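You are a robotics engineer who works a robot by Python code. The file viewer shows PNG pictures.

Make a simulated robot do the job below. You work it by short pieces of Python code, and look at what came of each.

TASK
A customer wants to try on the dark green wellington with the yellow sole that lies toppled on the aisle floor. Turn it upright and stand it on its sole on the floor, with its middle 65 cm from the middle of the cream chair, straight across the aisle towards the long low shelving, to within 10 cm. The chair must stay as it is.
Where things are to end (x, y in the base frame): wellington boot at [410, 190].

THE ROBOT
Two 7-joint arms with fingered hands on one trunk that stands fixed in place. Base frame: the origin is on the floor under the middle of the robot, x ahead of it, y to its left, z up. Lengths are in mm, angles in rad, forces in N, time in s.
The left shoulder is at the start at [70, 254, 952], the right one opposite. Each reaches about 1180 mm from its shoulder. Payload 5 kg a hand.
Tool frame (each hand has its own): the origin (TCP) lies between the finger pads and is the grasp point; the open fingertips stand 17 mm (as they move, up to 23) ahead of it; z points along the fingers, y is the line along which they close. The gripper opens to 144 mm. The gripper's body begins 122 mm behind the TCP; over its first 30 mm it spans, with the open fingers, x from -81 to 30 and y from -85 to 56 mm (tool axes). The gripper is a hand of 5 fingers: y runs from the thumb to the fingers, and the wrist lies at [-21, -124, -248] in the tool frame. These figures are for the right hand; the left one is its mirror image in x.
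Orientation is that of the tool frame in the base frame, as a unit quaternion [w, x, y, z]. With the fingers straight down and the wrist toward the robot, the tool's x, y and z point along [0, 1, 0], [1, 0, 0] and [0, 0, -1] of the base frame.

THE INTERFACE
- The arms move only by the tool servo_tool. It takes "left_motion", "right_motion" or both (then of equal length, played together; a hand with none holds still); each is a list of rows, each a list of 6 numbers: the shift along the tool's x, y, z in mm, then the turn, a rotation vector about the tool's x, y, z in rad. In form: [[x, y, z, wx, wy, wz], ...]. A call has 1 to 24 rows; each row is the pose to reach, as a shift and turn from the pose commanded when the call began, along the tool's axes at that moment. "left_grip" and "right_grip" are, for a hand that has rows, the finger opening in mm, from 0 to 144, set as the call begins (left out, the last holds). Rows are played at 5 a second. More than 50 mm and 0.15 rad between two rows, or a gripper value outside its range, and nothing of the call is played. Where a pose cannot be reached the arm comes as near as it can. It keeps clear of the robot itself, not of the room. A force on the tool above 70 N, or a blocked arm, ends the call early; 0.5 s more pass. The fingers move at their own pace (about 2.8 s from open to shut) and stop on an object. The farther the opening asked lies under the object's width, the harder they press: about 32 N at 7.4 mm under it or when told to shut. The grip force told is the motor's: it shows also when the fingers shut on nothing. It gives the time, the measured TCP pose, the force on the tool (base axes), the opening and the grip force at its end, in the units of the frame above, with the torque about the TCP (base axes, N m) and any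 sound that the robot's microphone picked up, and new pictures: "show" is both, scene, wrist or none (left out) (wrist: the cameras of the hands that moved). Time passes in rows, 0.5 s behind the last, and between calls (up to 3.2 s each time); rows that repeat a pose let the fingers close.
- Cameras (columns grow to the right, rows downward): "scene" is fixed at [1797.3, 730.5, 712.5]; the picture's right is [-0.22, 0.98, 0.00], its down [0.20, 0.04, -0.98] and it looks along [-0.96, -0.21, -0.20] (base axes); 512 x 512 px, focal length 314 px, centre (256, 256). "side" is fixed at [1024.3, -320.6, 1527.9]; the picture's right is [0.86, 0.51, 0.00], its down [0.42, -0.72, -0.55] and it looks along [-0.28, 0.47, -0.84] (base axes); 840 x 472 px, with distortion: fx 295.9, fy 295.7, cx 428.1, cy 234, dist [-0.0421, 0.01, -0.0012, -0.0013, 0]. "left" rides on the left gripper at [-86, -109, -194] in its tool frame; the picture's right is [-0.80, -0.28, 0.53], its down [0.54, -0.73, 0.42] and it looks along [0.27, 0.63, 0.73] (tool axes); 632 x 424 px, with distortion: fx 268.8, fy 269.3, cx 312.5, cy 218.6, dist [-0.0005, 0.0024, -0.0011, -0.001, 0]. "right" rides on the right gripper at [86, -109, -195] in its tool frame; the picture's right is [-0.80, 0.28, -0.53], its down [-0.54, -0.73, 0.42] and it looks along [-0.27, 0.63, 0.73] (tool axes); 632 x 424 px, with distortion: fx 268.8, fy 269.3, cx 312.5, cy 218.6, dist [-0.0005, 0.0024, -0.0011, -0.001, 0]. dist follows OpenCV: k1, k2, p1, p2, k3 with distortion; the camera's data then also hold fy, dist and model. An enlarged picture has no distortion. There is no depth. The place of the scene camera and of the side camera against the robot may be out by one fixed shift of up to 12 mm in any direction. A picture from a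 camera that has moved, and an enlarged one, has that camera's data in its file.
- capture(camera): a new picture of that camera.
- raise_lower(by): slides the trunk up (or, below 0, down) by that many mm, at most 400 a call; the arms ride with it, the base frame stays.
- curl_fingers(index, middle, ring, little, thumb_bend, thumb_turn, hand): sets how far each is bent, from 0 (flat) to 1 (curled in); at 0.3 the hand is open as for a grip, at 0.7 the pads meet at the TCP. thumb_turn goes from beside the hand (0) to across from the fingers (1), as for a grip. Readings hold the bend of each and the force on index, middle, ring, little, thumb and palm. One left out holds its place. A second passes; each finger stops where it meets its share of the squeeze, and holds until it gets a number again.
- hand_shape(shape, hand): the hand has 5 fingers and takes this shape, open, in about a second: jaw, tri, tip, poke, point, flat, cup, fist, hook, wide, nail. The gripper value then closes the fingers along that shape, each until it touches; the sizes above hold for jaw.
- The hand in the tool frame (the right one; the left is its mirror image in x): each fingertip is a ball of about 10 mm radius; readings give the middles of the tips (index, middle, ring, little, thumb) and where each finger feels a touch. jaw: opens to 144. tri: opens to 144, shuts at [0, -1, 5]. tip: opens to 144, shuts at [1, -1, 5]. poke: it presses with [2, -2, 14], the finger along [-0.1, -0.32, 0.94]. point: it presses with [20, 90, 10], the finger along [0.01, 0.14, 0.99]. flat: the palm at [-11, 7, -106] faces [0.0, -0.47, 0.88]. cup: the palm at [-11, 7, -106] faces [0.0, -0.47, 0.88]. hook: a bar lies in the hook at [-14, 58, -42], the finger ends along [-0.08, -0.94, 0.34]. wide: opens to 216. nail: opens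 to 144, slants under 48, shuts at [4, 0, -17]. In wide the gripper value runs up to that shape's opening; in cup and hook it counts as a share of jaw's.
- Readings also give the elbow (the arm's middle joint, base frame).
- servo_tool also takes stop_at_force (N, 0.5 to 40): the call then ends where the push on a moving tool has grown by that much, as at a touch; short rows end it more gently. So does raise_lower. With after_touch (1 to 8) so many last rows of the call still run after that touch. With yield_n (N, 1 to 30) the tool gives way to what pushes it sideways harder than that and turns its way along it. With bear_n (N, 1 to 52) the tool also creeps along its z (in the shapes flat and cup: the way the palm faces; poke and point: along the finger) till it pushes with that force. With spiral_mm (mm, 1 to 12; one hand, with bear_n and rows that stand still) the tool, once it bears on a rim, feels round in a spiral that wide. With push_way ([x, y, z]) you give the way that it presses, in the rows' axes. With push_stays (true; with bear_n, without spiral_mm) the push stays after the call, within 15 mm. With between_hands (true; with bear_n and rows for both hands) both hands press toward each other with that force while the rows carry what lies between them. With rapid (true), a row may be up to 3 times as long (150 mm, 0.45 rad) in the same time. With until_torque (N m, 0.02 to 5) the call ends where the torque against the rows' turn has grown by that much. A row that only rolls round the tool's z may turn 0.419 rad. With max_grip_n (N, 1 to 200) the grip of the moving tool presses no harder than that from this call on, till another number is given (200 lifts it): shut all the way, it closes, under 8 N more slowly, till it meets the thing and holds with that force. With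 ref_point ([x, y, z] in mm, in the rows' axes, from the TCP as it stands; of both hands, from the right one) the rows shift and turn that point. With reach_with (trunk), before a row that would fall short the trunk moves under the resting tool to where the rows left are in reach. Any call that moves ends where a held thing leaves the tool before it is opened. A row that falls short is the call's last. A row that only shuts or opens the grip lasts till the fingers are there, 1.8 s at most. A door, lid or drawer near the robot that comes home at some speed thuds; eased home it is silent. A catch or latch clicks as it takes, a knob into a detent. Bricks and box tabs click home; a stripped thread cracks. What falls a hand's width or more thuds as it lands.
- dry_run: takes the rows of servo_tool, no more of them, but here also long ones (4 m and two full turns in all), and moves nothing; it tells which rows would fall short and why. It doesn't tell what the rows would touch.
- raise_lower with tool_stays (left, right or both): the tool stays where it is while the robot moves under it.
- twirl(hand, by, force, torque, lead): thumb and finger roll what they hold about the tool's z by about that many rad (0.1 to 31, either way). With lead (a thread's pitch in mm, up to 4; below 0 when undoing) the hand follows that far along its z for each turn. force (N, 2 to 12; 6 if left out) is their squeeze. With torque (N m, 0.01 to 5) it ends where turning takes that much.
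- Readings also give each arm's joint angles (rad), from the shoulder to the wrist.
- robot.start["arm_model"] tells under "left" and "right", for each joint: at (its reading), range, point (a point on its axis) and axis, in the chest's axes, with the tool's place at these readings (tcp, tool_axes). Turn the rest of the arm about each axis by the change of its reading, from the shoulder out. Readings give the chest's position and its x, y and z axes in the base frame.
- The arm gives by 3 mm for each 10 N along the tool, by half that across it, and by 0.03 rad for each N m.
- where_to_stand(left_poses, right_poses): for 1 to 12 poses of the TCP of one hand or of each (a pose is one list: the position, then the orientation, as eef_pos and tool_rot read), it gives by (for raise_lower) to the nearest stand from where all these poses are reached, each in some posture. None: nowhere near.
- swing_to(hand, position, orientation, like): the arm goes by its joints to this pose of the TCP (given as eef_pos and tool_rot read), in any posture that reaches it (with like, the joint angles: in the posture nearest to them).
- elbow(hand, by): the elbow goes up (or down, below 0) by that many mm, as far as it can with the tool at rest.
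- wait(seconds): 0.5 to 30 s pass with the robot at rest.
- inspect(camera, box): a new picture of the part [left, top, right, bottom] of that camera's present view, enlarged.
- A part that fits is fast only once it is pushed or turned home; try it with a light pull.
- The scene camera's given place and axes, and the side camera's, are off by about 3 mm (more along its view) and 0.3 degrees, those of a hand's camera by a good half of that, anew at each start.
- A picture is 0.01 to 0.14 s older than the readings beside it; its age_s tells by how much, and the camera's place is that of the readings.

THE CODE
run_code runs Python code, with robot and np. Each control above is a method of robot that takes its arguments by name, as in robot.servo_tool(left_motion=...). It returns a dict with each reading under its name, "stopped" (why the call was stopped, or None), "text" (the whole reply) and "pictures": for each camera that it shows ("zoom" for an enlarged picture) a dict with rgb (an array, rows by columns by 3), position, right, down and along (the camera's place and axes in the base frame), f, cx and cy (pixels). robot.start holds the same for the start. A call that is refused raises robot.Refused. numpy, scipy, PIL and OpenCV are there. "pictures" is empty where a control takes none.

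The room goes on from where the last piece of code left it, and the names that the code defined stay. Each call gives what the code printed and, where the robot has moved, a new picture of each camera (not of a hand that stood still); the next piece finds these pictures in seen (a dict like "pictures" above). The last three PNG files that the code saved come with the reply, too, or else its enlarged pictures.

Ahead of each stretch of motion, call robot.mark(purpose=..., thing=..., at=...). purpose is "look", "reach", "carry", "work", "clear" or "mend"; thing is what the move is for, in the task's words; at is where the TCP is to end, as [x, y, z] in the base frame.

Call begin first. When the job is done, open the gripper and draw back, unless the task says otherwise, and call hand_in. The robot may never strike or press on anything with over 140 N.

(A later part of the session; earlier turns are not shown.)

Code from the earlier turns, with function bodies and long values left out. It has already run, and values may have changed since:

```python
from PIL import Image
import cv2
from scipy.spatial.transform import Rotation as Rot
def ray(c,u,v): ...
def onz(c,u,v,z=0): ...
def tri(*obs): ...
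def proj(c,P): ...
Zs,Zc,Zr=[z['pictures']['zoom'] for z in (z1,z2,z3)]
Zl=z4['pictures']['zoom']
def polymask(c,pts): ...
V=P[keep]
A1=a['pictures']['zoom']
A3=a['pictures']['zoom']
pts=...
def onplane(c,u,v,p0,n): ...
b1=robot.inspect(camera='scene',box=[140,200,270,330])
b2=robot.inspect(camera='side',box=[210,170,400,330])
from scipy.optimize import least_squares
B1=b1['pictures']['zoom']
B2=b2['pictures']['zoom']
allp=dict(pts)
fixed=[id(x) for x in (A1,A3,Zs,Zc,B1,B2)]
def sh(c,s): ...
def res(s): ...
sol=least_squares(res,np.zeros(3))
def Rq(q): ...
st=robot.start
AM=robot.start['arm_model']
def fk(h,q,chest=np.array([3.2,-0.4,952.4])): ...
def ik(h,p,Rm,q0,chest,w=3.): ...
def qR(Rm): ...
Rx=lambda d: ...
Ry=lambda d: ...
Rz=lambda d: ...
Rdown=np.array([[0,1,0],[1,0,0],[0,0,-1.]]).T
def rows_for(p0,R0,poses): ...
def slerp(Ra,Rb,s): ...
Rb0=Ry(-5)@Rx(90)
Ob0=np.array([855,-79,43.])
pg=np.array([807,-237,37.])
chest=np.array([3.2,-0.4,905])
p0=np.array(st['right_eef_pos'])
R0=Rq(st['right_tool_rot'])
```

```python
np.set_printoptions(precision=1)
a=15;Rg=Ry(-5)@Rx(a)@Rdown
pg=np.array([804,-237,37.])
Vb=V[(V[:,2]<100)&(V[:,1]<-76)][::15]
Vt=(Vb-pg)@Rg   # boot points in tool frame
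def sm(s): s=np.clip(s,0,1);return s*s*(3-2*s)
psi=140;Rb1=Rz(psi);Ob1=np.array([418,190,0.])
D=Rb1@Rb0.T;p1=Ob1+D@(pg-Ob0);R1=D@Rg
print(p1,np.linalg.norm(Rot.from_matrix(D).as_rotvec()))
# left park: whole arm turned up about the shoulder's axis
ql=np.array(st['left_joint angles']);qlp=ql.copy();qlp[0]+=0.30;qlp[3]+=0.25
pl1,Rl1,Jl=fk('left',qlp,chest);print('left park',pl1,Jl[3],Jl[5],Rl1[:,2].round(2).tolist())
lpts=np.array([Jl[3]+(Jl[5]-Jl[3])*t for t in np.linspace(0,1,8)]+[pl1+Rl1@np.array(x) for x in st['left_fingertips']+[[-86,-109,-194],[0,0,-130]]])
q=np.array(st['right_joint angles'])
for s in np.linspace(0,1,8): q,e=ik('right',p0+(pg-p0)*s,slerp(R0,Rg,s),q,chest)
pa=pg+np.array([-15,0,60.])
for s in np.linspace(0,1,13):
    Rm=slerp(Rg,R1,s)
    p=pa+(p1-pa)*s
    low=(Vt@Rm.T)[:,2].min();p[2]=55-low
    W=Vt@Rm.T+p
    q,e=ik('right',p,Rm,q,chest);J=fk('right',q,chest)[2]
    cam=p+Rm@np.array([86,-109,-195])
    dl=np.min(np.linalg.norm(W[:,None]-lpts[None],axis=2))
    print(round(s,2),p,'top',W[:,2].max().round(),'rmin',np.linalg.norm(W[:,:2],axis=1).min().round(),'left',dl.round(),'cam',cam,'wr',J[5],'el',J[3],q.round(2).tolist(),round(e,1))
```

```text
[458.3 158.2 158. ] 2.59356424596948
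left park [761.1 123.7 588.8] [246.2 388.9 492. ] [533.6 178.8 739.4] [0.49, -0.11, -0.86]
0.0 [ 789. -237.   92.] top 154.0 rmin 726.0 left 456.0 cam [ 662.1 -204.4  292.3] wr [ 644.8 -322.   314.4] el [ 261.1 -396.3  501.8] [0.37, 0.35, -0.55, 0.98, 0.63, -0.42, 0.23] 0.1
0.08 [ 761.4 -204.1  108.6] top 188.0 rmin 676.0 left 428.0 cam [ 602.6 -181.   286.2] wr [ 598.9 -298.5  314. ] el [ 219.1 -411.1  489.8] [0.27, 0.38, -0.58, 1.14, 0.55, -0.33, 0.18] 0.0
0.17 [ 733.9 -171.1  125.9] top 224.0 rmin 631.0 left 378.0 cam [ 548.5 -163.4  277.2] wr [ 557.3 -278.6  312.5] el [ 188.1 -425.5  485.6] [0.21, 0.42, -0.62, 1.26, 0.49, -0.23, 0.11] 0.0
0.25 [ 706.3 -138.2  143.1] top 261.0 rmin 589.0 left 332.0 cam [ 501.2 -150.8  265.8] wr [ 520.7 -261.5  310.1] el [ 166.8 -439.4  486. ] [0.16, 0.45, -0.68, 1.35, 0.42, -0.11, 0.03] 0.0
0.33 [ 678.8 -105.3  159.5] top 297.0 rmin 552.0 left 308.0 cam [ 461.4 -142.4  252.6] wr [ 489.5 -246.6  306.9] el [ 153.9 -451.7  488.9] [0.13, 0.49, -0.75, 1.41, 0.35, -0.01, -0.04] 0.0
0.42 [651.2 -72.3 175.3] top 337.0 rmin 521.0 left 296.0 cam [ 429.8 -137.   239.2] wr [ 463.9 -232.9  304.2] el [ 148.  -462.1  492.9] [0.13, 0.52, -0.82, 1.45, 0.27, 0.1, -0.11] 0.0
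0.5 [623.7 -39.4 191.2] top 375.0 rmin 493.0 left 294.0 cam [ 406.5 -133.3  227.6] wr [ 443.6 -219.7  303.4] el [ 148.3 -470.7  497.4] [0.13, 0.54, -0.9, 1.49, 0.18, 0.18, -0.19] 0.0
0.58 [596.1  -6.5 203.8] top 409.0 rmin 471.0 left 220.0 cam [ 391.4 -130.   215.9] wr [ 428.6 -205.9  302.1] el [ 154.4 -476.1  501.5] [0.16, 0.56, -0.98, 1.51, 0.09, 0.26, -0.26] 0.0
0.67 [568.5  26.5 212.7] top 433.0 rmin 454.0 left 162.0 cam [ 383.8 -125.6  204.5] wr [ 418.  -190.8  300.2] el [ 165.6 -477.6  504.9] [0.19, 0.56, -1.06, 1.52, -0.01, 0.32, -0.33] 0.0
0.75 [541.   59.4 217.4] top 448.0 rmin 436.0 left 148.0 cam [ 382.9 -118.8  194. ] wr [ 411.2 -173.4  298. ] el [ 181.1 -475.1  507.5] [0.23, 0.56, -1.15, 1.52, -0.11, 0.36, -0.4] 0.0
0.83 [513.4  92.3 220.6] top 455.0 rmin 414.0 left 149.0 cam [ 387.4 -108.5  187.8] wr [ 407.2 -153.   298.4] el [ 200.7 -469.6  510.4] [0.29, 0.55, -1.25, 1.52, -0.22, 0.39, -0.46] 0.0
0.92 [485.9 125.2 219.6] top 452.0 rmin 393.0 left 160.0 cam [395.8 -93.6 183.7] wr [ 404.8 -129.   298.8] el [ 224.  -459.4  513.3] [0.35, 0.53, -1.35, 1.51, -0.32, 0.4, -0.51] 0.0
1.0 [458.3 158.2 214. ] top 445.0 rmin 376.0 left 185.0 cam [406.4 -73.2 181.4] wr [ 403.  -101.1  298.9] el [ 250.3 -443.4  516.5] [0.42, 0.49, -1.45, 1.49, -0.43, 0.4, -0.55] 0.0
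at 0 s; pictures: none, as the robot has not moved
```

```python
def pose(r,h): return np.array(r[h+'_eef_pos'],float),Rq(r[h+'_tool_rot'])
def show(r,h='right'):
    print('stopped',r['stopped'])
    for k in ('eef_pos','tool_rot','ft_force','moment','finger_gap','finger_force','finger forces','fingertips','joint angles','elbow'):
        print(' ',k,r.get(h+'_'+k))
def chk(rows):
    a=np.vstack([np.zeros(6),rows])
    dp=np.linalg.norm(np.diff(a[:,:3],axis=0),axis=1).max()
    Rr=Rot.from_rotvec(a[:,3:]);dr=(Rr[:-1].inv()*Rr[1:]).magnitude().max()
    print('rows',len(rows),'max step',round(dp,1),round(dr,3))
ppre=pg-140*Rg[:,2]
robot.mark(purpose='reach',thing='dark green wellington',at=[float(x) for x in ppre])
r=robot.raise_lower(by=-50);print(r['chest position'],r['trunk travel left (down, up)'])
r=robot.hand_shape(shape='wide',hand='right');show(r)
pr,Rr_=pose(r,'right');pl,Rl=pose(r,'left')
plp=np.array([780,190,620.]);Rlp=Ry(-30)@Rdown
N=14;ss=[sm((i+1)/N) for i in range(N)]
rr=rows_for(pr,Rr_,[(pr+(ppre-pr)*s,slerp(Rr_,Rg,s)) for s in ss])
rl=rows_for(pl,Rl,[(pl+(plp-pl)*s,slerp(Rl,Rlp,s)) for s in ss])
chk(rr);chk(rl)
d=robot.dry_run(left_motion=rl,right_motion=rr);print(d['text'])
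if 'every row is in reach' in d['text']:
    r=robot.servo_tool(left_motion=rl,right_motion=rr,right_grip=180);show(r);show(r,'left');print(r['chest position'])
```

```text
[1.9, 0.0, 902.2] [0.0, 940.0]
stopped None
  eef_pos [606.9, -305.2, 250.3]
  tool_rot [-0.001, 0.707, 0.708, 0.001]
  ft_force [0.5, 0.8, 0.1]
  moment [0.02, -0.02, -0.01]
  finger_gap 213.4
  finger_force 0.1
  finger forces [0.0, 0.0, 0.0, 0.0, 0.0, 0.1]
  fingertips [[9.3, 116.9, -23.4], [-15.7, 116.5, -22.3], [-38.5, 114.9, -24.7], [-64.4, 108.6, -50.1], [0.8, -118.5, -23.1]]
  joint angles [-0.009, 0.665, -0.429, 1.908, 0.225, -1.035, 0.639]
  elbow [102.5, -531.2, 525.7]
rows 14 max step 21.7 0.029
rows 14 max step 42.3 0.056
every row is in reach
left fingertips at the last pose, as now bent (base frame): [[852.0, 182.0, 658.0], [853.0, 207.0, 658.0], [851.0, 230.0, 664.0], [835.0, 252.0, 685.0], [709.0, 191.0, 578.0]]
right fingertips at the last pose, as now bent (base frame): [[905.0, -270.0, 207.0], [905.0, -294.0, 200.0], [904.0, -317.0, 197.0], [895.0, -348.0, 215.0], [670.0, -278.0, 185.0]]
stopped None
  eef_pos [790.8, -272.7, 172.1]
  tool_rot [-0.061, 0.697, 0.704, 0.121]
  ft_force [0.1, -0.3, 0.4]
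  moment [0.02, -0.02, 0.03]
  finger_gap 180.5
  finger_force 0.1
  finger forces [0.0, 0.0, 0.0, 0.0, 0.0, 0.1]
  fingertips [[7.2, 99.7, -8.5], [-16.2, 100.2, -6.0], [-39.2, 101.2, -11.3], [-61.7, 96.9, -40.7], [0.1, -101.0, -10.0]]
  joint angles [0.339, 0.483, -0.527, 1.253, 0.597, -0.597, 0.363]
  elbow [240.3, -457.8, 514.3]
stopped None
  eef_pos [779.3, 193.0, 622.1]
  tool_rot [0.183, 0.683, 0.683, 0.184]
  ft_force [0.6, -0.2, -0.1]
  moment [0.0, 0.01, -0.05]
  finger_gap 143.7
  finger_force 0.1
  finger forces [0.0, 0.0, 0.1, 0.0, 0.0, 0.0]
  fingertips [[-9.4, 81.4, 5.5], [16.7, 82.4, 5.1], [39.0, 83.1, -0.2], [60.4, 79.9, -27.4], [-0.1, -83.5, 3.5]]
  joint angles [0.375, 0.33, -0.321, 2.149, -0.014, -1.299, 0.459]
  elbow [263.1, 393.6, 501.5]
[3.8, -0.7, 901.3]
at 6 s; pictures: scene, right, left, side
```

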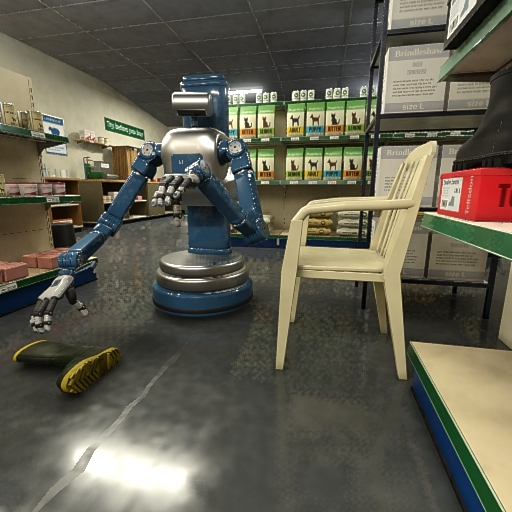

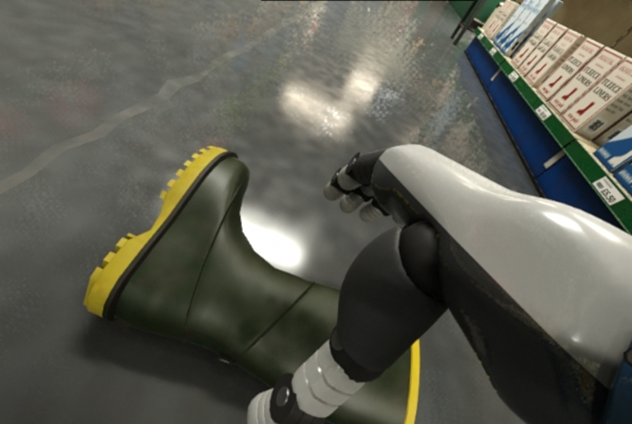

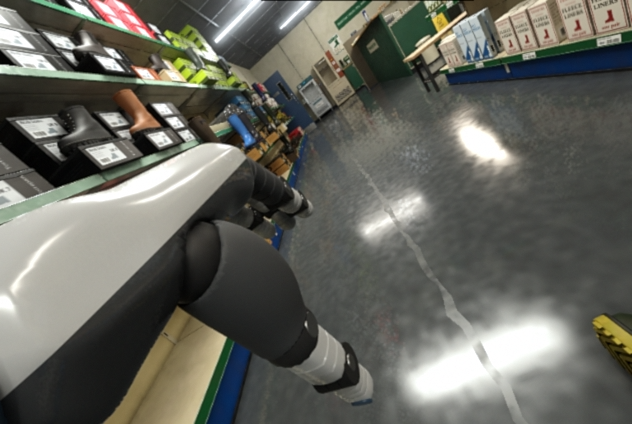

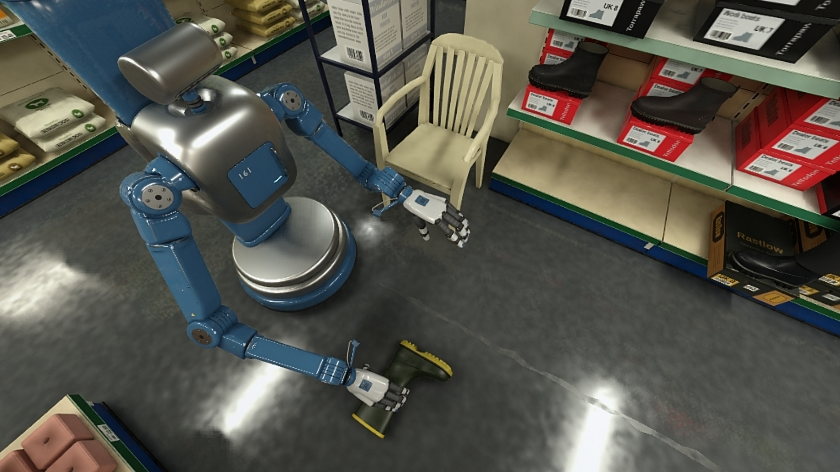

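```python
z=robot.inspect(camera='right',box=[70,130,430,424]);C=z['pictures']['zoom']
W_=seen['right']
print('buckle',tri((Zr,273,268),(Zl,585,242),(W_,225,361)))
print('seam top silhouette',tri((Zr,368,217),(W_,314,284)))
im=C['rgb'].copy()
for y in (-215,-237,-265,-290):
    t=np.linspace(0,2*np.pi,60)
    E=np.stack([63*np.cos(t),0*t,40*np.sin(t)],1)@Ry(-5).T+[804,y,40]
    cv2.polylines(im,[np.round(proj(C,E)).astype(np.int32)],True,(255,60,60),1)
Image.fromarray(im).save('chk.png')
im=Zs['rgb'].copy();im2=Zl['rgb'].copy();im3=Zc['rgb'].copy()
for y in (-215,-237,-265,-290):
    E=np.stack([63*np.cos(t),0*t,40*np.sin(t)],1)@Ry(-5).T+[804,y,40]
    cv2.polylines(im,[np.round(proj(Zs,E)).astype(np.int32)],True,(255,60,60),1)
    cv2.polylines(im2,[np.round(proj(Zl,E)).astype(np.int32)],True,(255,60,60),1)
Image.fromarray(im).save('chk2.png');Image.fromarray(im2).save('chk3.png')
```

```text
buckle (array([ 737.7, -237.2,   29.2]), [1.3, 1.2, 0.1])
seam top silhouette (array([ 849.3, -301. ,   66.4]), [0.2, 0.2])
at 6 s; pictures: chk.png, chk2.png, chk3.png
```

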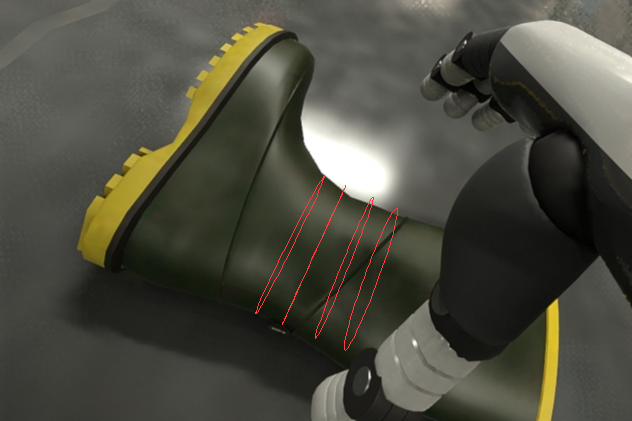

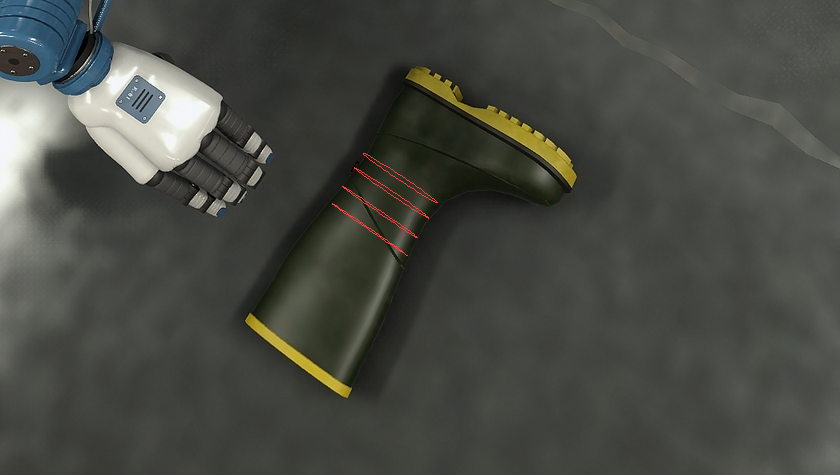

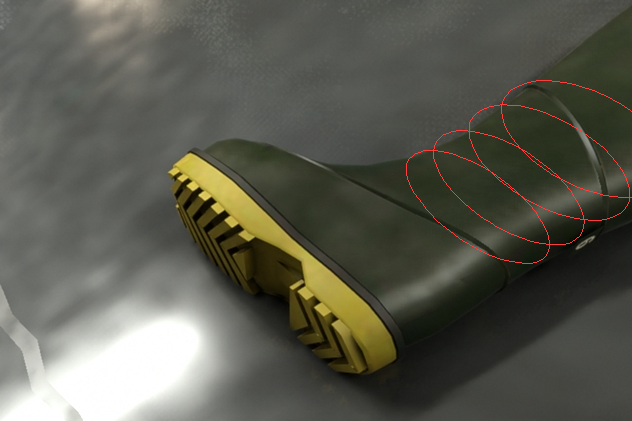

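```python
pg=np.array([803,-238,32.])
robot.mark(purpose='reach',thing='dark green wellington',at=[float(x) for x in pg])
pc,Rc=ppre,Rg
pm,Rm_=pose(r,'right');print(pm-pc,Rot.from_matrix(Rm_.T@Rc).magnitude())
N=8
rr=rows_for(pc,Rc,[(pc+(pg-pc)*sm((i+1)/N),Rg) for i in range(N)]);chk(rr)
d=robot.dry_run(right_motion=rr);print(d['text'])
if 'every row is in reach' in d['text']:
    r=robot.servo_tool(right_motion=rr,right_grip=165);show(r)
    if r['stopped'] is None and np.linalg.norm(r['right_ft_force'])<6:
        r=robot.servo_tool(right_motion=[[0]*6],right_grip=0);show(r);print(r['text'])
```

```text
[-1.4  0.5  0.4] 0.004077999372614736
rows 8 max step 26.5 0.0
every row is in reach
right fingertips at the last pose, as now bent (base frame): [[899.0, -232.0, 51.0], [901.0, -255.0, 43.0], [902.0, -279.0, 43.0], [896.0, -307.0, 64.0], [700.0, -240.0, 32.0]]
stopped None
  eef_pos [803.0, -238.1, 31.9]
  tool_rot [-0.062, 0.697, 0.704, 0.122]
  ft_force [0.2, -0.4, -0.6]
  moment [-0.04, 0.0, 0.0]
  finger_gap 164.6
  finger_force 0.1
  finger forces [0.0, 0.1, 0.0, 0.0, 0.1, 0.0]
  fingertips [[8.2, 91.9, -1.4], [-15.1, 92.7, -0.7], [-40.1, 92.9, -5.6], [-60.9, 90.8, -34.2], [-0.2, -93.4, -3.3]]
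  joint angles [0.503, 0.298, -0.73, 0.667, 0.96, -0.236, 0.01]
  elbow [311.4, -366.8, 515.8]
stopped None
  eef_pos [802.8, -237.7, 31.7]
  tool_rot [-0.06, 0.696, 0.705, 0.123]
  ft_force [3.5, 1.0, 0.6]
  moment [0.08, -0.13, 0.09]
  finger_gap 130.5
  finger_force 31.6
  finger forces [17.5, 9.1, 4.3, 0.9, 27.8, 0.0]
  fingertips [[8.1, 76.2, 7.0], [-15.8, 68.8, 6.3], [-38.5, 73.7, 1.9], [-61.0, 77.8, -25.4], [-0.5, -69.7, 6.2]]
  joint angles [0.501, 0.3, -0.735, 0.668, 0.969, -0.23, 0.002]
  elbow [310.8, -371.8, 517.4]
clock: 10.5
left_eef_pos: [779.5, 191.9, 621.7]
left_tool_rot: [0.183, 0.683, 0.683, 0.184]
left_ft_force: [-0.1, 0.6, -0.2]
left_mean force: [-0.04, 0.01, 0.0]
left_moment: [0.0, 0.0, -0.01]
left_finger_gap: 143.7
left_finger_force: 0.0
left_shape: jaw
left_bend: [0.3, 0.3, 0.3, 0.3, 0.3, 0.97]
left_finger forces: [0.0, 0.0, 0.0, 0.0, 0.0, 0.1]
left_fingertips: [[-9.4, 81.4, 5.5], [16.7, 82.4, 5.1], [39.0, 83.1, -0.2], [60.4, 79.9, -27.4], [-0.1, -83.5, 3.5]]
left_joint angles: [0.375, 0.33, -0.323, 2.15, -0.014, -1.3, 0.461]
left_elbow: [265.2, 393.6, 501.5]
right_eef_pos: [802.8, -237.7, 31.7]
right_tool_rot: [-0.06, 0.696, 0.705, 0.123]
right_ft_force: [3.5, 1.0, 0.6]
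right_mean force: [1.0, 0.25, -0.07]
right_moment: [0.08, -0.13, 0.09]
right_finger_gap: 130.5
right_finger_force: 31.6
right_shape: wide
right_bend: [0.33, 0.37, 0.35, 0.32, 0.33, 0.98]
right_finger forces: [17.5, 9.1, 4.3, 0.9, 27.8, 0.0]
right_fingertips: [[8.1, 76.2, 7.0], [-15.8, 68.8, 6.3], [-38.5, 73.7, 1.9], [-61.0, 77.8, -25.4], [-0.5, -69.7, 6.2]]
right_touch: [[8.2, 66.5, -3.0], [-14.6, 63.7, -1.0], [-40.3, 71.3, -14.6], [-64.0, 71.2, -22.0], [0.0, -60.9, -3.4]]
right_joint angles: [0.501, 0.3, -0.735, 0.668, 0.969, -0.23, 0.002]
right_elbow: [310.8, -371.8, 517.4]
right joints allow a turn about the tool's z of: [0.0, 0.0]
trunk travel left (down, up): [0.0, 940.0]
chest position: [4.2, -0.5, 901.3]
chest axes: [[1.0, 0.0, -0.0053], [0.0, 1.0, 0.0003], [0.0053, -0.0003, 1.0]]
at 11 s; pictures: scene, right, side
```

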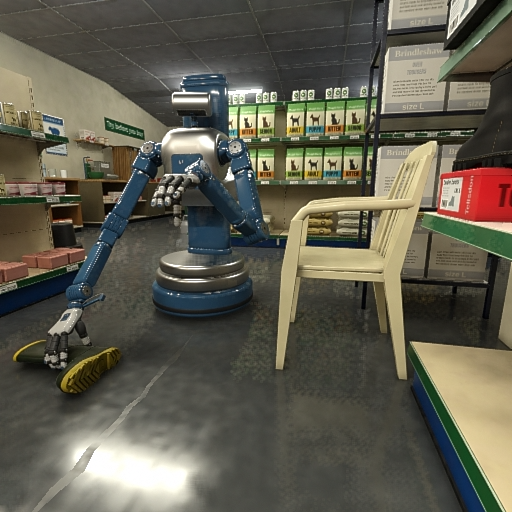

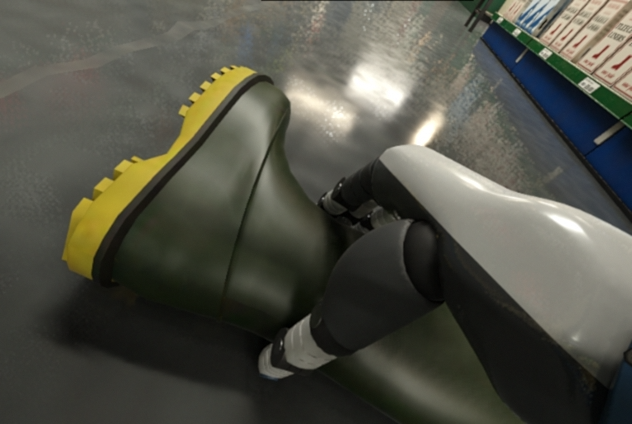

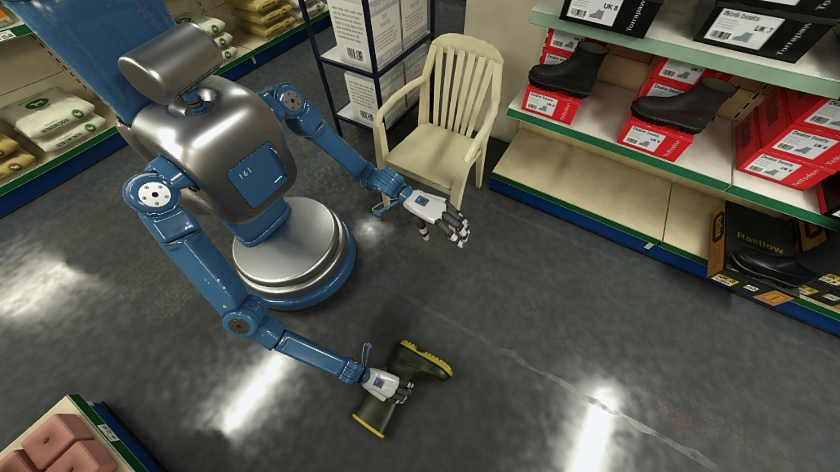

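```python
Wg=seen['right'];rg_=r
robot.mark(purpose='carry',thing='dark green wellington',at=[float(x) for x in p1])
pa=pg+np.array([-12,3,60.])
N=5
rr=rows_for(pg,Rg,[(pg+(pa-pg)*sm((i+1)/N),Rg) for i in range(N)]);chk(rr)
r=robot.servo_tool(right_motion=rr);show(r);print(r.get('right_touch'))
```

```text
rows 5 max step 18.1 0.0
stopped None
  eef_pos [789.5, -234.7, 92.7]
  tool_rot [-0.062, 0.696, 0.705, 0.119]
  ft_force [-0.5, 0.4, -10.5]
  moment [-0.11, 0.3, -0.02]
  finger_gap 129.8
  finger_force 32.0
  finger forces [14.3, 8.8, 3.6, 0.0, 28.1, 0.1]
  fingertips [[7.7, 74.8, 5.8], [-16.4, 67.3, 5.7], [-38.2, 73.0, 0.0], [-61.0, 82.5, -27.7], [-0.1, -71.4, 6.7]]
  joint angles [0.375, 0.368, -0.581, 1.019, 0.585, -0.442, 0.311]
  elbow [258.9, -404.7, 502.2]
[[9.0, 65.9, -1.1], [-14.7, 63.0, -0.6], [-39.1, 70.6, -15.8], None, [-0.9, -60.8, -3.7]]
at 13 s; pictures: scene, right, side
```

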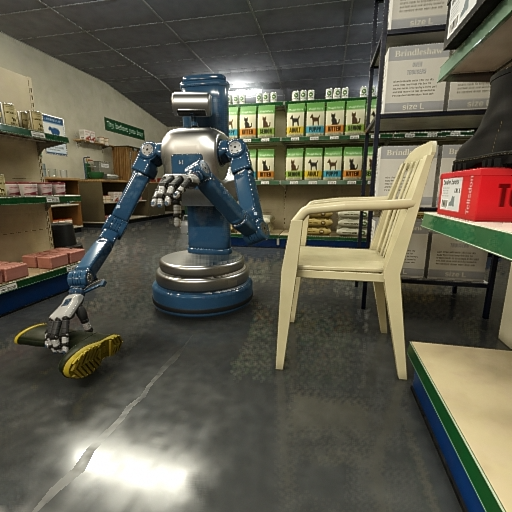

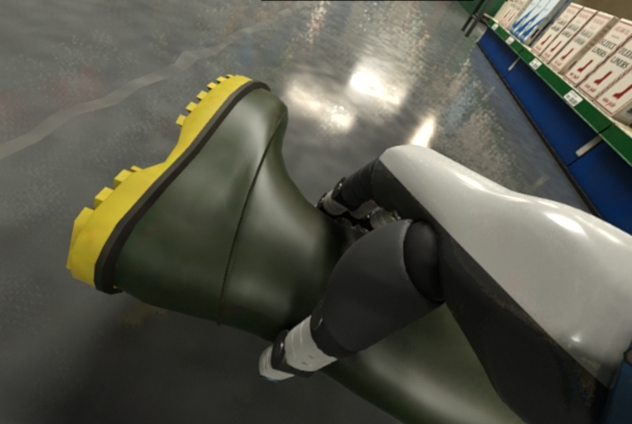

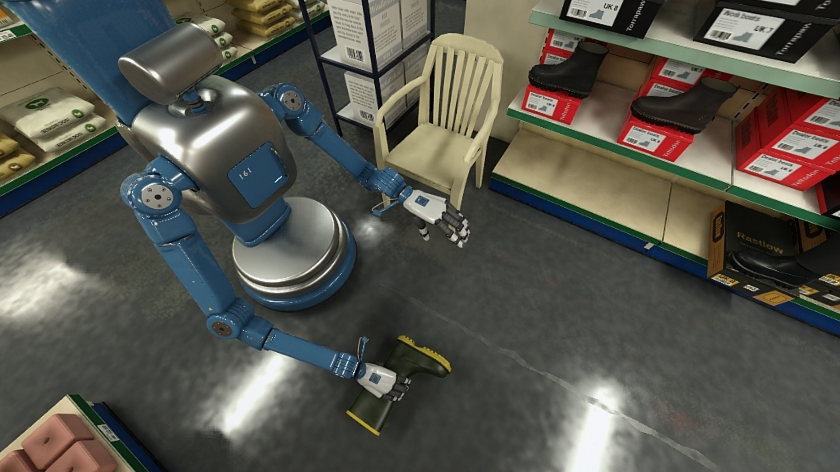

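```python
Wl=seen['right']
Ob0=np.array([855,-79,39.])
D=Rb1@Rb0.T;p1=Ob1+D@(pg-Ob0);R1=D@Rg
ph=p1+[0,0,45.]
def trap(t,f=0.2):
    v=1/(1-f)
    return v*t*t/(2*f) if t<f else (1-v*(1-t)**2/(2*f) if t>1-f else v*(t-f/2))
N=24;poses=[]
for i in range(N):
    s=trap((i+1)/N);p=pa+(ph-pa)*s;p[2]+=42*np.sin(np.pi*s)
    Rm=slerp(Rg,R1,s);poses.append((p,Rm))
print([int((Vt@Rm.T+p)[:,2].min()) for p,Rm in poses])
rr=rows_for(pa,Rg,poses);chk(rr)
d=robot.dry_run(right_motion=rr);print(d['text'])
if 'every row is in reach' in d['text']:
    robot.mark(purpose='carry',thing='dark green wellington',at=[float(x) for x in p1])
    r=robot.servo_tool(right_motion=rr);show(r);print(r.get('right_touch'),ph)
```

```text
[55, 56, 57, 58, 60, 61, 61, 61, 61, 60, 56, 53, 50, 47, 45, 44, 43, 41, 40, 40, 42, 43, 44, 44]
rows 24 max step 29.3 0.135
every row is in reach
right fingertips at the last pose, as now bent (base frame): [[404.0, 210.0, 194.0], [413.0, 210.0, 217.0], [410.0, 214.0, 241.0], [389.0, 203.0, 270.0], [517.0, 118.0, 202.0]]
stopped None
  eef_pos [458.0, 157.5, 202.6]
  tool_rot [0.553, -0.337, 0.719, 0.254]
  ft_force [-0.8, 0.6, -11.0]
  moment [-0.15, -0.28, 0.01]
  finger_gap 128.9
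  finger_force 31.7
  finger forces [14.7, 7.5, 4.5, 0.0, 27.6, 0.0]
  fingertips [[8.9, 73.6, 7.1], [-15.0, 67.0, 6.3], [-37.6, 71.8, 0.3], [-61.0, 82.5, -27.7], [1.0, -71.0, 6.0]]
  joint angles [0.386, 0.482, -1.403, 1.485, -0.531, 0.412, -0.496]
  elbow [238.0, -439.8, 503.9]
[[8.8, 65.7, -1.1], [-13.5, 63.5, -0.1], [-38.6, 70.0, -16.1], None, [0.6, -62.2, -4.0]] [459.7 158.2 204. ]
at 18 s; pictures: scene, right, side
```

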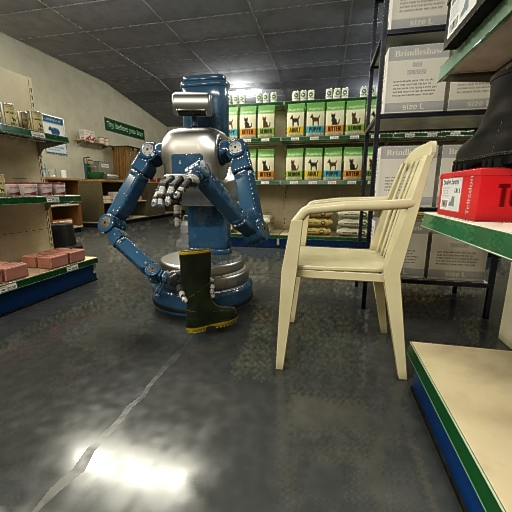

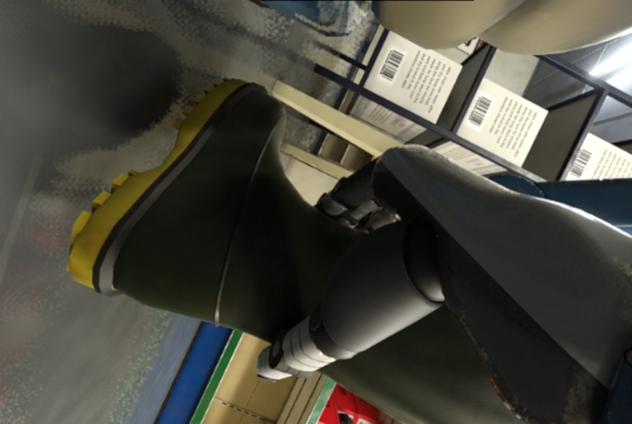

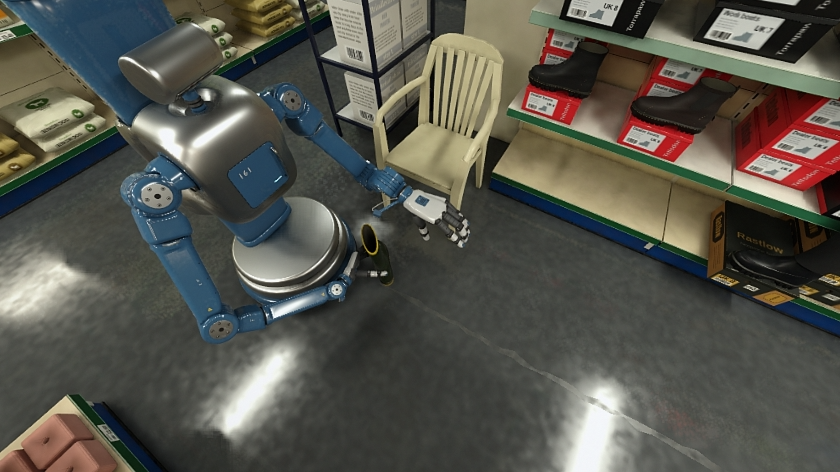

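```python
Wh=seen['right']
E1=robot.inspect(camera='scene',box=[160,240,260,340])['pictures']['zoom']
E2=robot.inspect(camera='side',box=[325,215,425,295])['pictures']['zoom']
E3=robot.inspect(camera='right',box=[50,60,350,330])['pictures']['zoom']
def up(c,n,g=0.6):
    Image.fromarray((255*(c['rgb']/255.)**g).astype(np.uint8)).resize((c['rgb'].shape[1]*2,c['rgb'].shape[0]*2),Image.LANCZOS).save(n)
up(E1,'e1.png');up(E2,'e2.png');up(E3,'e3.png')
```

```text
at 18 s; pictures: e1.png, e2.png, e3.png
```

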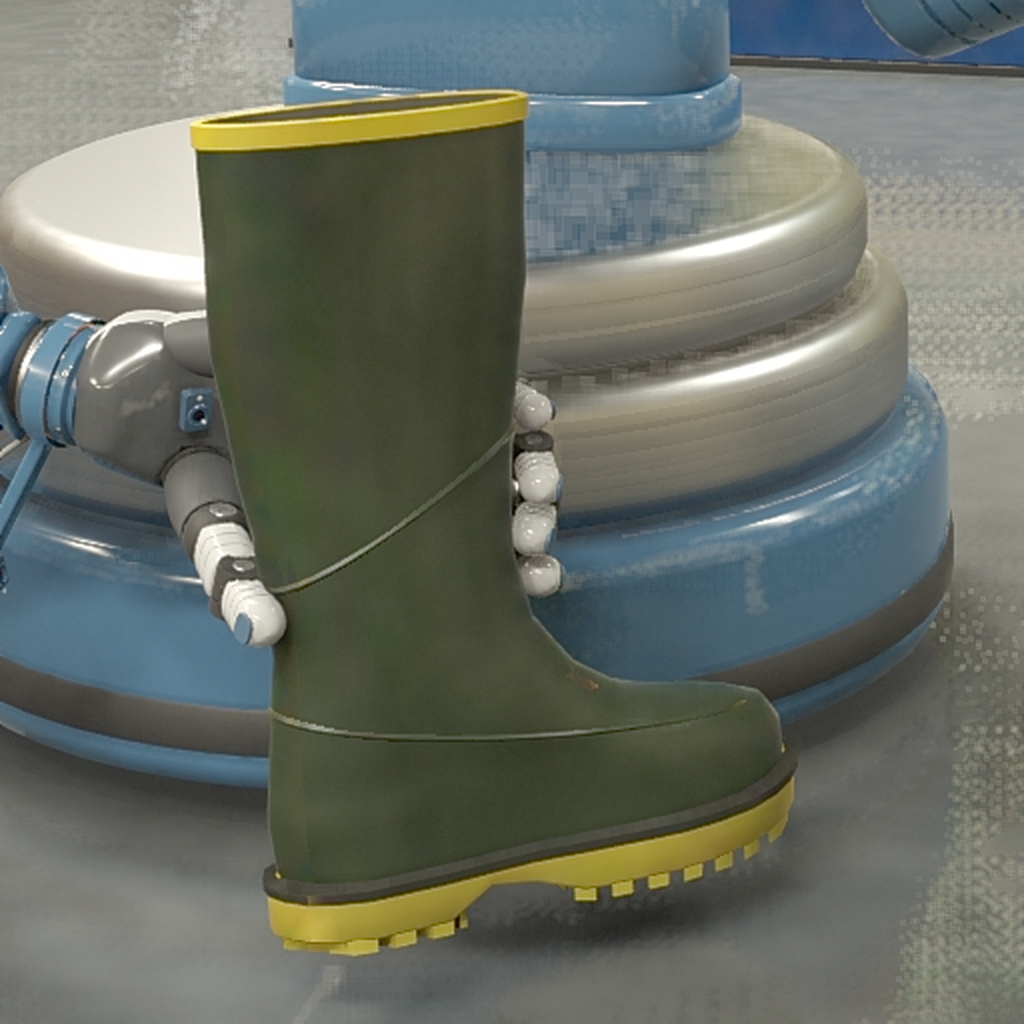

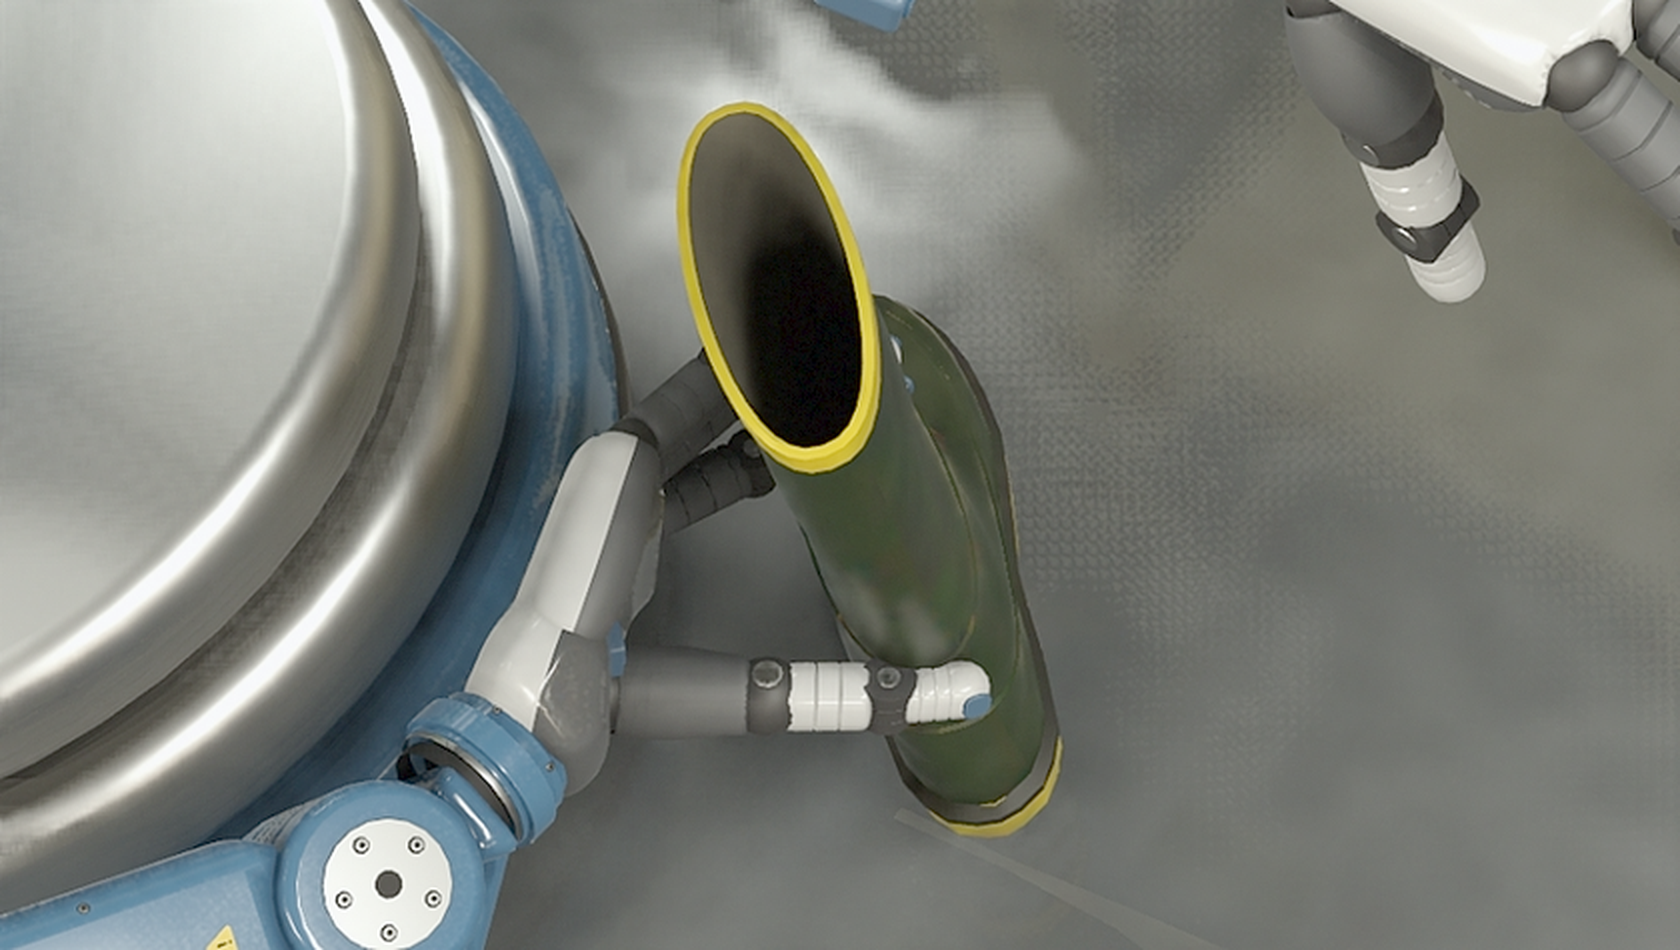

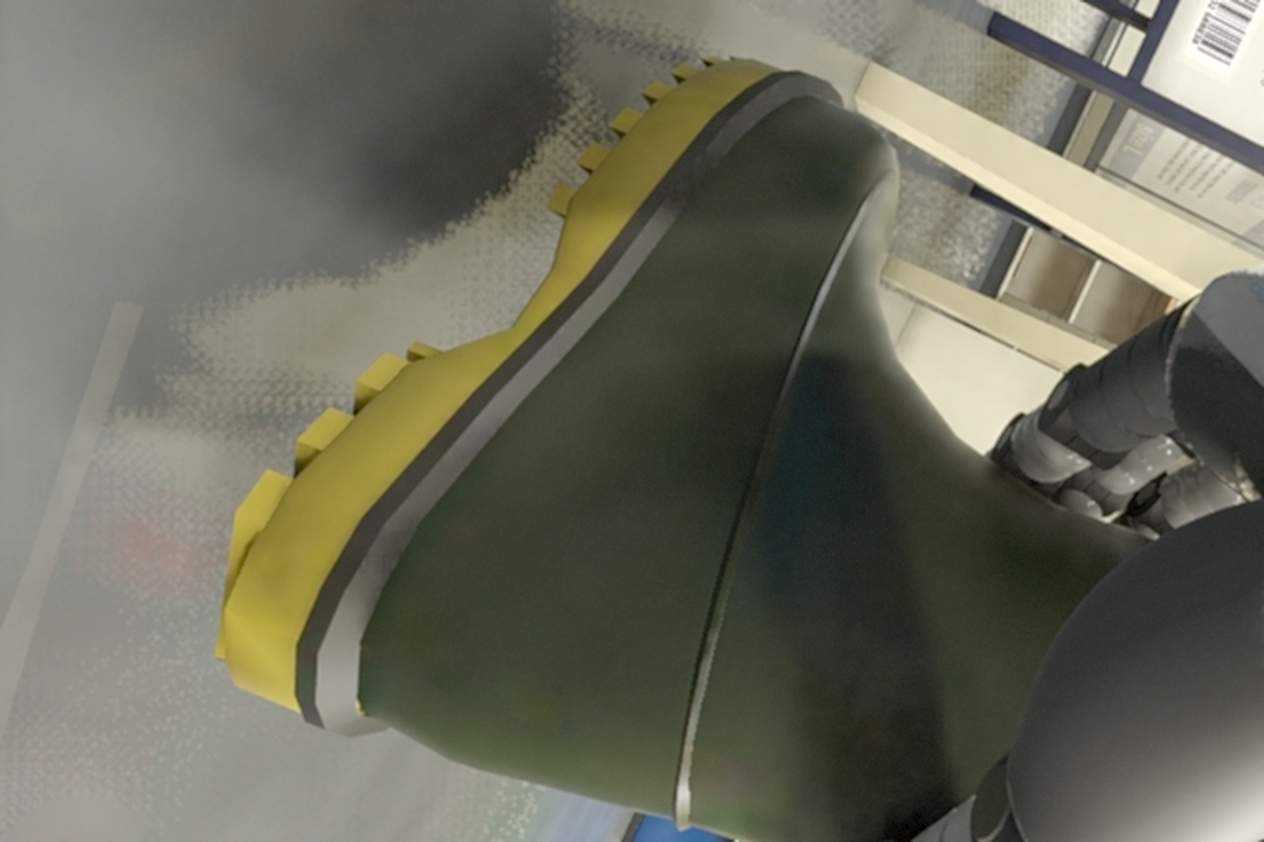

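```python
def t2(a,b): return tri((E1,a[0]/2,a[1]/2),(E2,b[0]/2,b[1]/2))
tb,e1=t2((196,128),(815,456));tf,e2=t2((523,94),(742,103));hb,e3=t2((270,884),(992,819))
print(tb,e1,tf,e2,hb,e3)
print('thumb nail',t2((243,629),(977,706)), np.array(r['right_eef_pos'])+Rq(r['right_tool_rot'])@np.array(r['right_fingertips'][4]))
nl=np.cross(tb-hb,tf-tb);nl/=np.linalg.norm(nl);print('left normal',nl.round(3).tolist(),'lean deg',np.degrees(np.arcsin(nl[2])))
tdir=(tf-tb)/np.linalg.norm(tf-tb);print('rim dir',tdir.round(3).tolist(),np.degrees(np.arctan2(tdir[1],tdir[0])),np.degrees(np.arcsin(tdir[2])))
v=tb-hb;th=tdir.copy();th[2]=0;th/=np.linalg.norm(th)
print('back line pitch',np.degrees(np.arctan2(v@th,v[2])),np.linalg.norm(v))
# same line in the lying boot
hb0=onz(A3,223,113,35);tb0=onz(Zs,246,321,40);tf0=onz(Zs,348,398,52);print(hb0,tb0,tf0,np.degrees(np.arctan2((tb0-hb0)[0],-(tb0-hb0)[1])))
# lug bottoms on the outer side, on planes offset from the mid plane
for uv,off in [((378,952),30),((416,944),33),((455,934),33),((597,900),41),((634,893),45),((668,885),48),((703,877),50)]:
    print(onplane(E1,uv[0]/2,uv[1]/2,hb-nl*off,nl))
for uv,off in [((268,470),30),((327,408),33),((385,352),33),((560,181),41),((594,141),45),((624,108),48)]:
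    print('in',onplane(E3,uv[0]/2,uv[1]/2,hb+nl*off,nl))
```

```text
[513.1  89.6 442. ] [0.3, 0.3] [397.9 199.7 441.5] [1.1, 1.1] [525.  112.9  92.2] [0.3, 0.3]
thumb nail (array([535.9, 111.9, 219.3]), [0.5, 0.5]) [515.9 116.  200.6]
left normal [-0.689, -0.721, -0.071] lean deg -4.086340065137995
rim dir [-0.723, 0.691, -0.003] 136.30296132424402 -0.177212246082208
back line pitch -1.2291205489812553 350.8026160852407
[ 735.4 -102.3   35. ] [ 725.6 -460.2   40. ] [ 890. -459.   52.] -1.5799570520703423
[519.7 162.5  61.5]
[509.1 176.7  62. ]
[495.  190.2  61.9]
[450.2 243.9  64.1]
[440.2 258.9  64.7]
[430.2 272.6  65.7]
[418.6 286.4  66.1]
in [473.4 126.3  34.5]
in [457.6 137.3  33.5]
in [442.  152.4  31. ]
in [378.1 202.8  26.7]
in [360.3 214.4  25.3]
in [343.9 226.   23.9]
at 18 s; pictures: none, as the robot has not moved
```

```python
u=np.cross(th,nl);u/=np.linalg.norm(u)
ax=np.cross(u,[0,0,1.]);Rfix=Rot.from_rotvec(ax/np.linalg.norm(ax)*np.radians(3.8)).as_matrix()
R2=Rfix@R1
pd=np.array([459,160,168.])
poses=[(ph+(pd-ph)*s,slerp(R1,R2,min(1,s*1.2))) for s in np.linspace(0,1,8)[1:]]
poses+=[(pd-[0,0,1.5*k],R2) for k in range(1,14)]
rr=rows_for(ph,R1,poses);chk(rr)
print(robot.dry_run(right_motion=rr)['text'])
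robot.mark(purpose='carry',thing='dark green wellington',at=[459.,160.,159.])
r=robot.servo_tool(right_motion=rr,stop_at_force=9);show(r);print(r.get('right_touch'));print(r['text'][:400])
```

```text
rows 20 max step 5.2 0.011
every row is in reach
right fingertips at the last pose, as now bent (base frame): [[404.0, 211.0, 137.0], [414.0, 212.0, 160.0], [411.0, 217.0, 184.0], [392.0, 207.0, 215.0], [516.0, 119.0, 145.0]]
stopped stopped in row 14 (right hand): the force on the tool changed by as much as was asked; the commanded pose now lies on the row's line, as far along as the tool got
  eef_pos [458.5, 159.3, 161.0]
  tool_rot [0.522, -0.339, 0.741, 0.25]
  ft_force [0.7, 0.1, -7.6]
  moment [0.02, 0.01, 0.02]
  finger_gap 129.0
  finger_force 32.5
  finger forces [14.4, 8.1, 4.9, 0.1, 28.3, 0.0]
  fingertips [[8.9, 73.6, 7.1], [-15.0, 67.0, 6.3], [-38.6, 72.6, 0.2], [-61.0, 82.5, -27.7], [0.4, -71.3, 6.2]]
  joint angles [0.398, 0.438, -1.431, 1.382, -0.522, 0.438, -0.456]
  elbow [243.1, -418.9, 501.3]
[[8.7, 65.7, -0.8], [-14.8, 63.0, 0.3], [-39.0, 69.1, -17.3], None, [-1.3, -62.2, -3.2]]
clock: 21.9
left_eef_pos: [778.9, 192.9, 621.6]
left_tool_rot: [0.183, 0.683, 0.683, 0.184]
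left_ft_force: [0.3, 0.0, -0.3]
left_moment: [-0.01, 0.0, 0.0]
left_finger_gap: 143.7
left_finger_force: 0.1
left_shape: jaw
left_bend: [0.3, 0.3, 0.3, 0.3, 0.3, 0.97]
left_finger forces: [0.1, 0.1, 0.1, 0.0, 0.0, 0.0]
left_fingertips: [[-9.4, 81.4, 5.5], [16.7, 82.4, 5.1], [39.0, 83.1, -0.2], [60.4, 79.9,
at 22 s; pictures: scene, right, side
```

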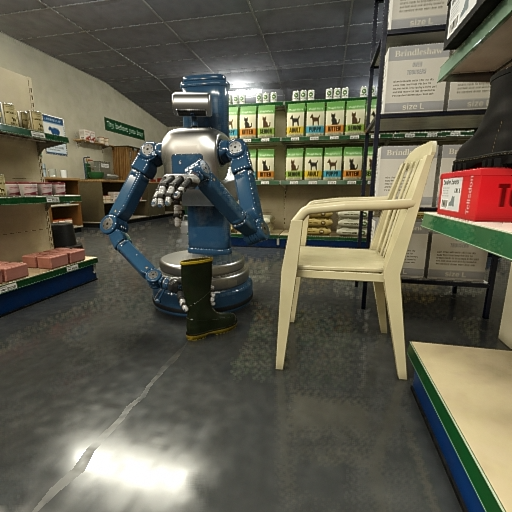

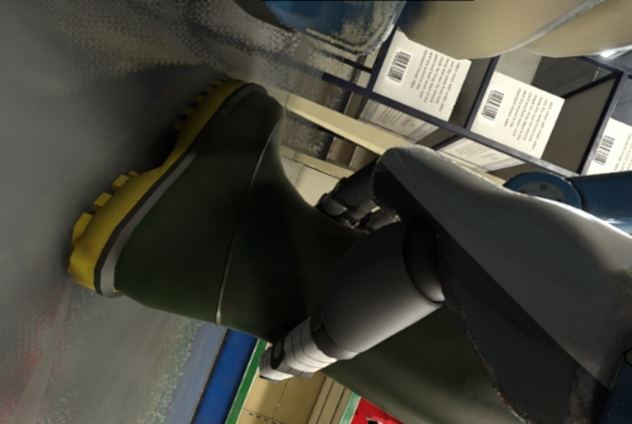

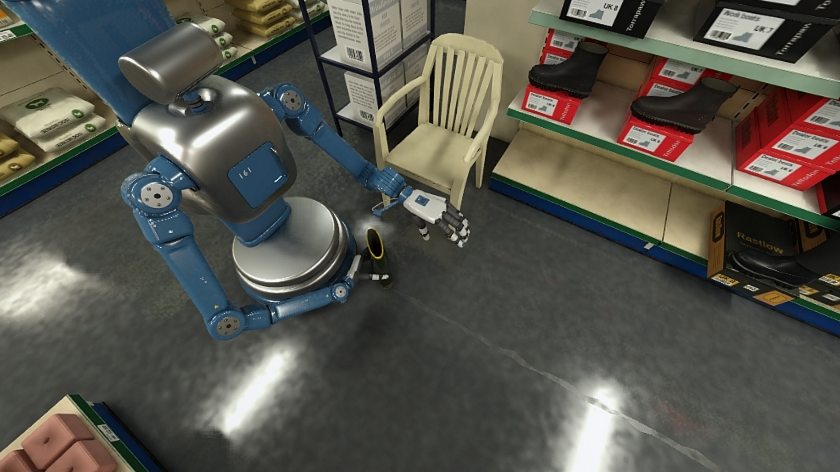

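```python
F1=robot.inspect(camera='scene',box=[160,250,260,350])['pictures']['zoom'];up(F1,'e1.png')
pn,Rn=pose(r,'right')
tt=np.array([Rn[0,1],Rn[1,1],0]);tt/=np.linalg.norm(tt);ll=np.array([-tt[1],tt[0],0]);print(tt,ll)
Wb=(V[(V[:,2]<85)&(V[:,1]<-76)][::5]-pg)@Rg@R1.T+pn
hand=[]
for x in (9,-16,-39,-61):
    dz=-30 if x==-61 else 0
    hand+=[(x,100,-8+dz,10),(x,102,-35+dz*0.7,12),(x,95,-65+dz*0.4,14),(x,55,-115,18)]
hand+=[(0,-101,-10,10),(0,-100,-45,13),(0,-85,-90,16),(0,-65,-130,22),(-25,-20,-160,55),(-21,-124,-248,60),(86,-109,-195,25)]
hand=np.array(hand,float)
zz=np.arange(0,312,4.);rb=np.where(zz<95,315,np.where(zz<145,305,np.where(zz<235,287,262)))
def clear(p):
    H=hand[:,:3]@Rn.T+p
    db=(np.linalg.norm(H[:,None]-Wb[None],axis=2).min(1)-hand[:,3]).min()
    rr_=np.linalg.norm(H[:,:2],axis=1)
    dbase=(np.hypot(np.maximum(rr_[:,None]-rb[None],0),H[:,2:3]-zz[None]).min(1)-hand[:,3]).min()
    return round(db),round(dbase)
def back(s):
    P0=np.zeros(3);P1=65*ll+[0,0,35];P2=95*ll-15*tt+[0,0,110];P3=125*ll-110*tt+[0,0,190]
    return (1-s)**3*P0+3*(1-s)**2*s*P1+3*(1-s)*s*s*P2+s**3*P3
for s in np.linspace(0,1,11): print(round(s,1),pn+back(s),clear(pn+back(s)))
```

```text
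[-0.8  0.6  0. ] [-0.6 -0.8  0. ]
0.0 [458.5 159.3 161. ] (22, 42)
0.1 [447.  144.8 172.7] (24, 31)
0.2 [437.7 131.  186.5] (29, 26)
0.3 [430.7 117.3 202.4] (33, 19)
0.4 [426.3 103.5 220. ] (32, 17)
0.5 [424.5  89.  239.1] (29, 28)
0.6 [425.7  73.5 259.6] (28, 33)
0.7 [429.8  56.5 281.3] (34, 36)
0.8 [437.1  37.7 303.9] (42, 49)
0.9 [447.8  16.6 327.2] (50, 66)
1.0 [462.   -7.2 351. ] (59, 90)
at 22 s; pictures: e1.png
```

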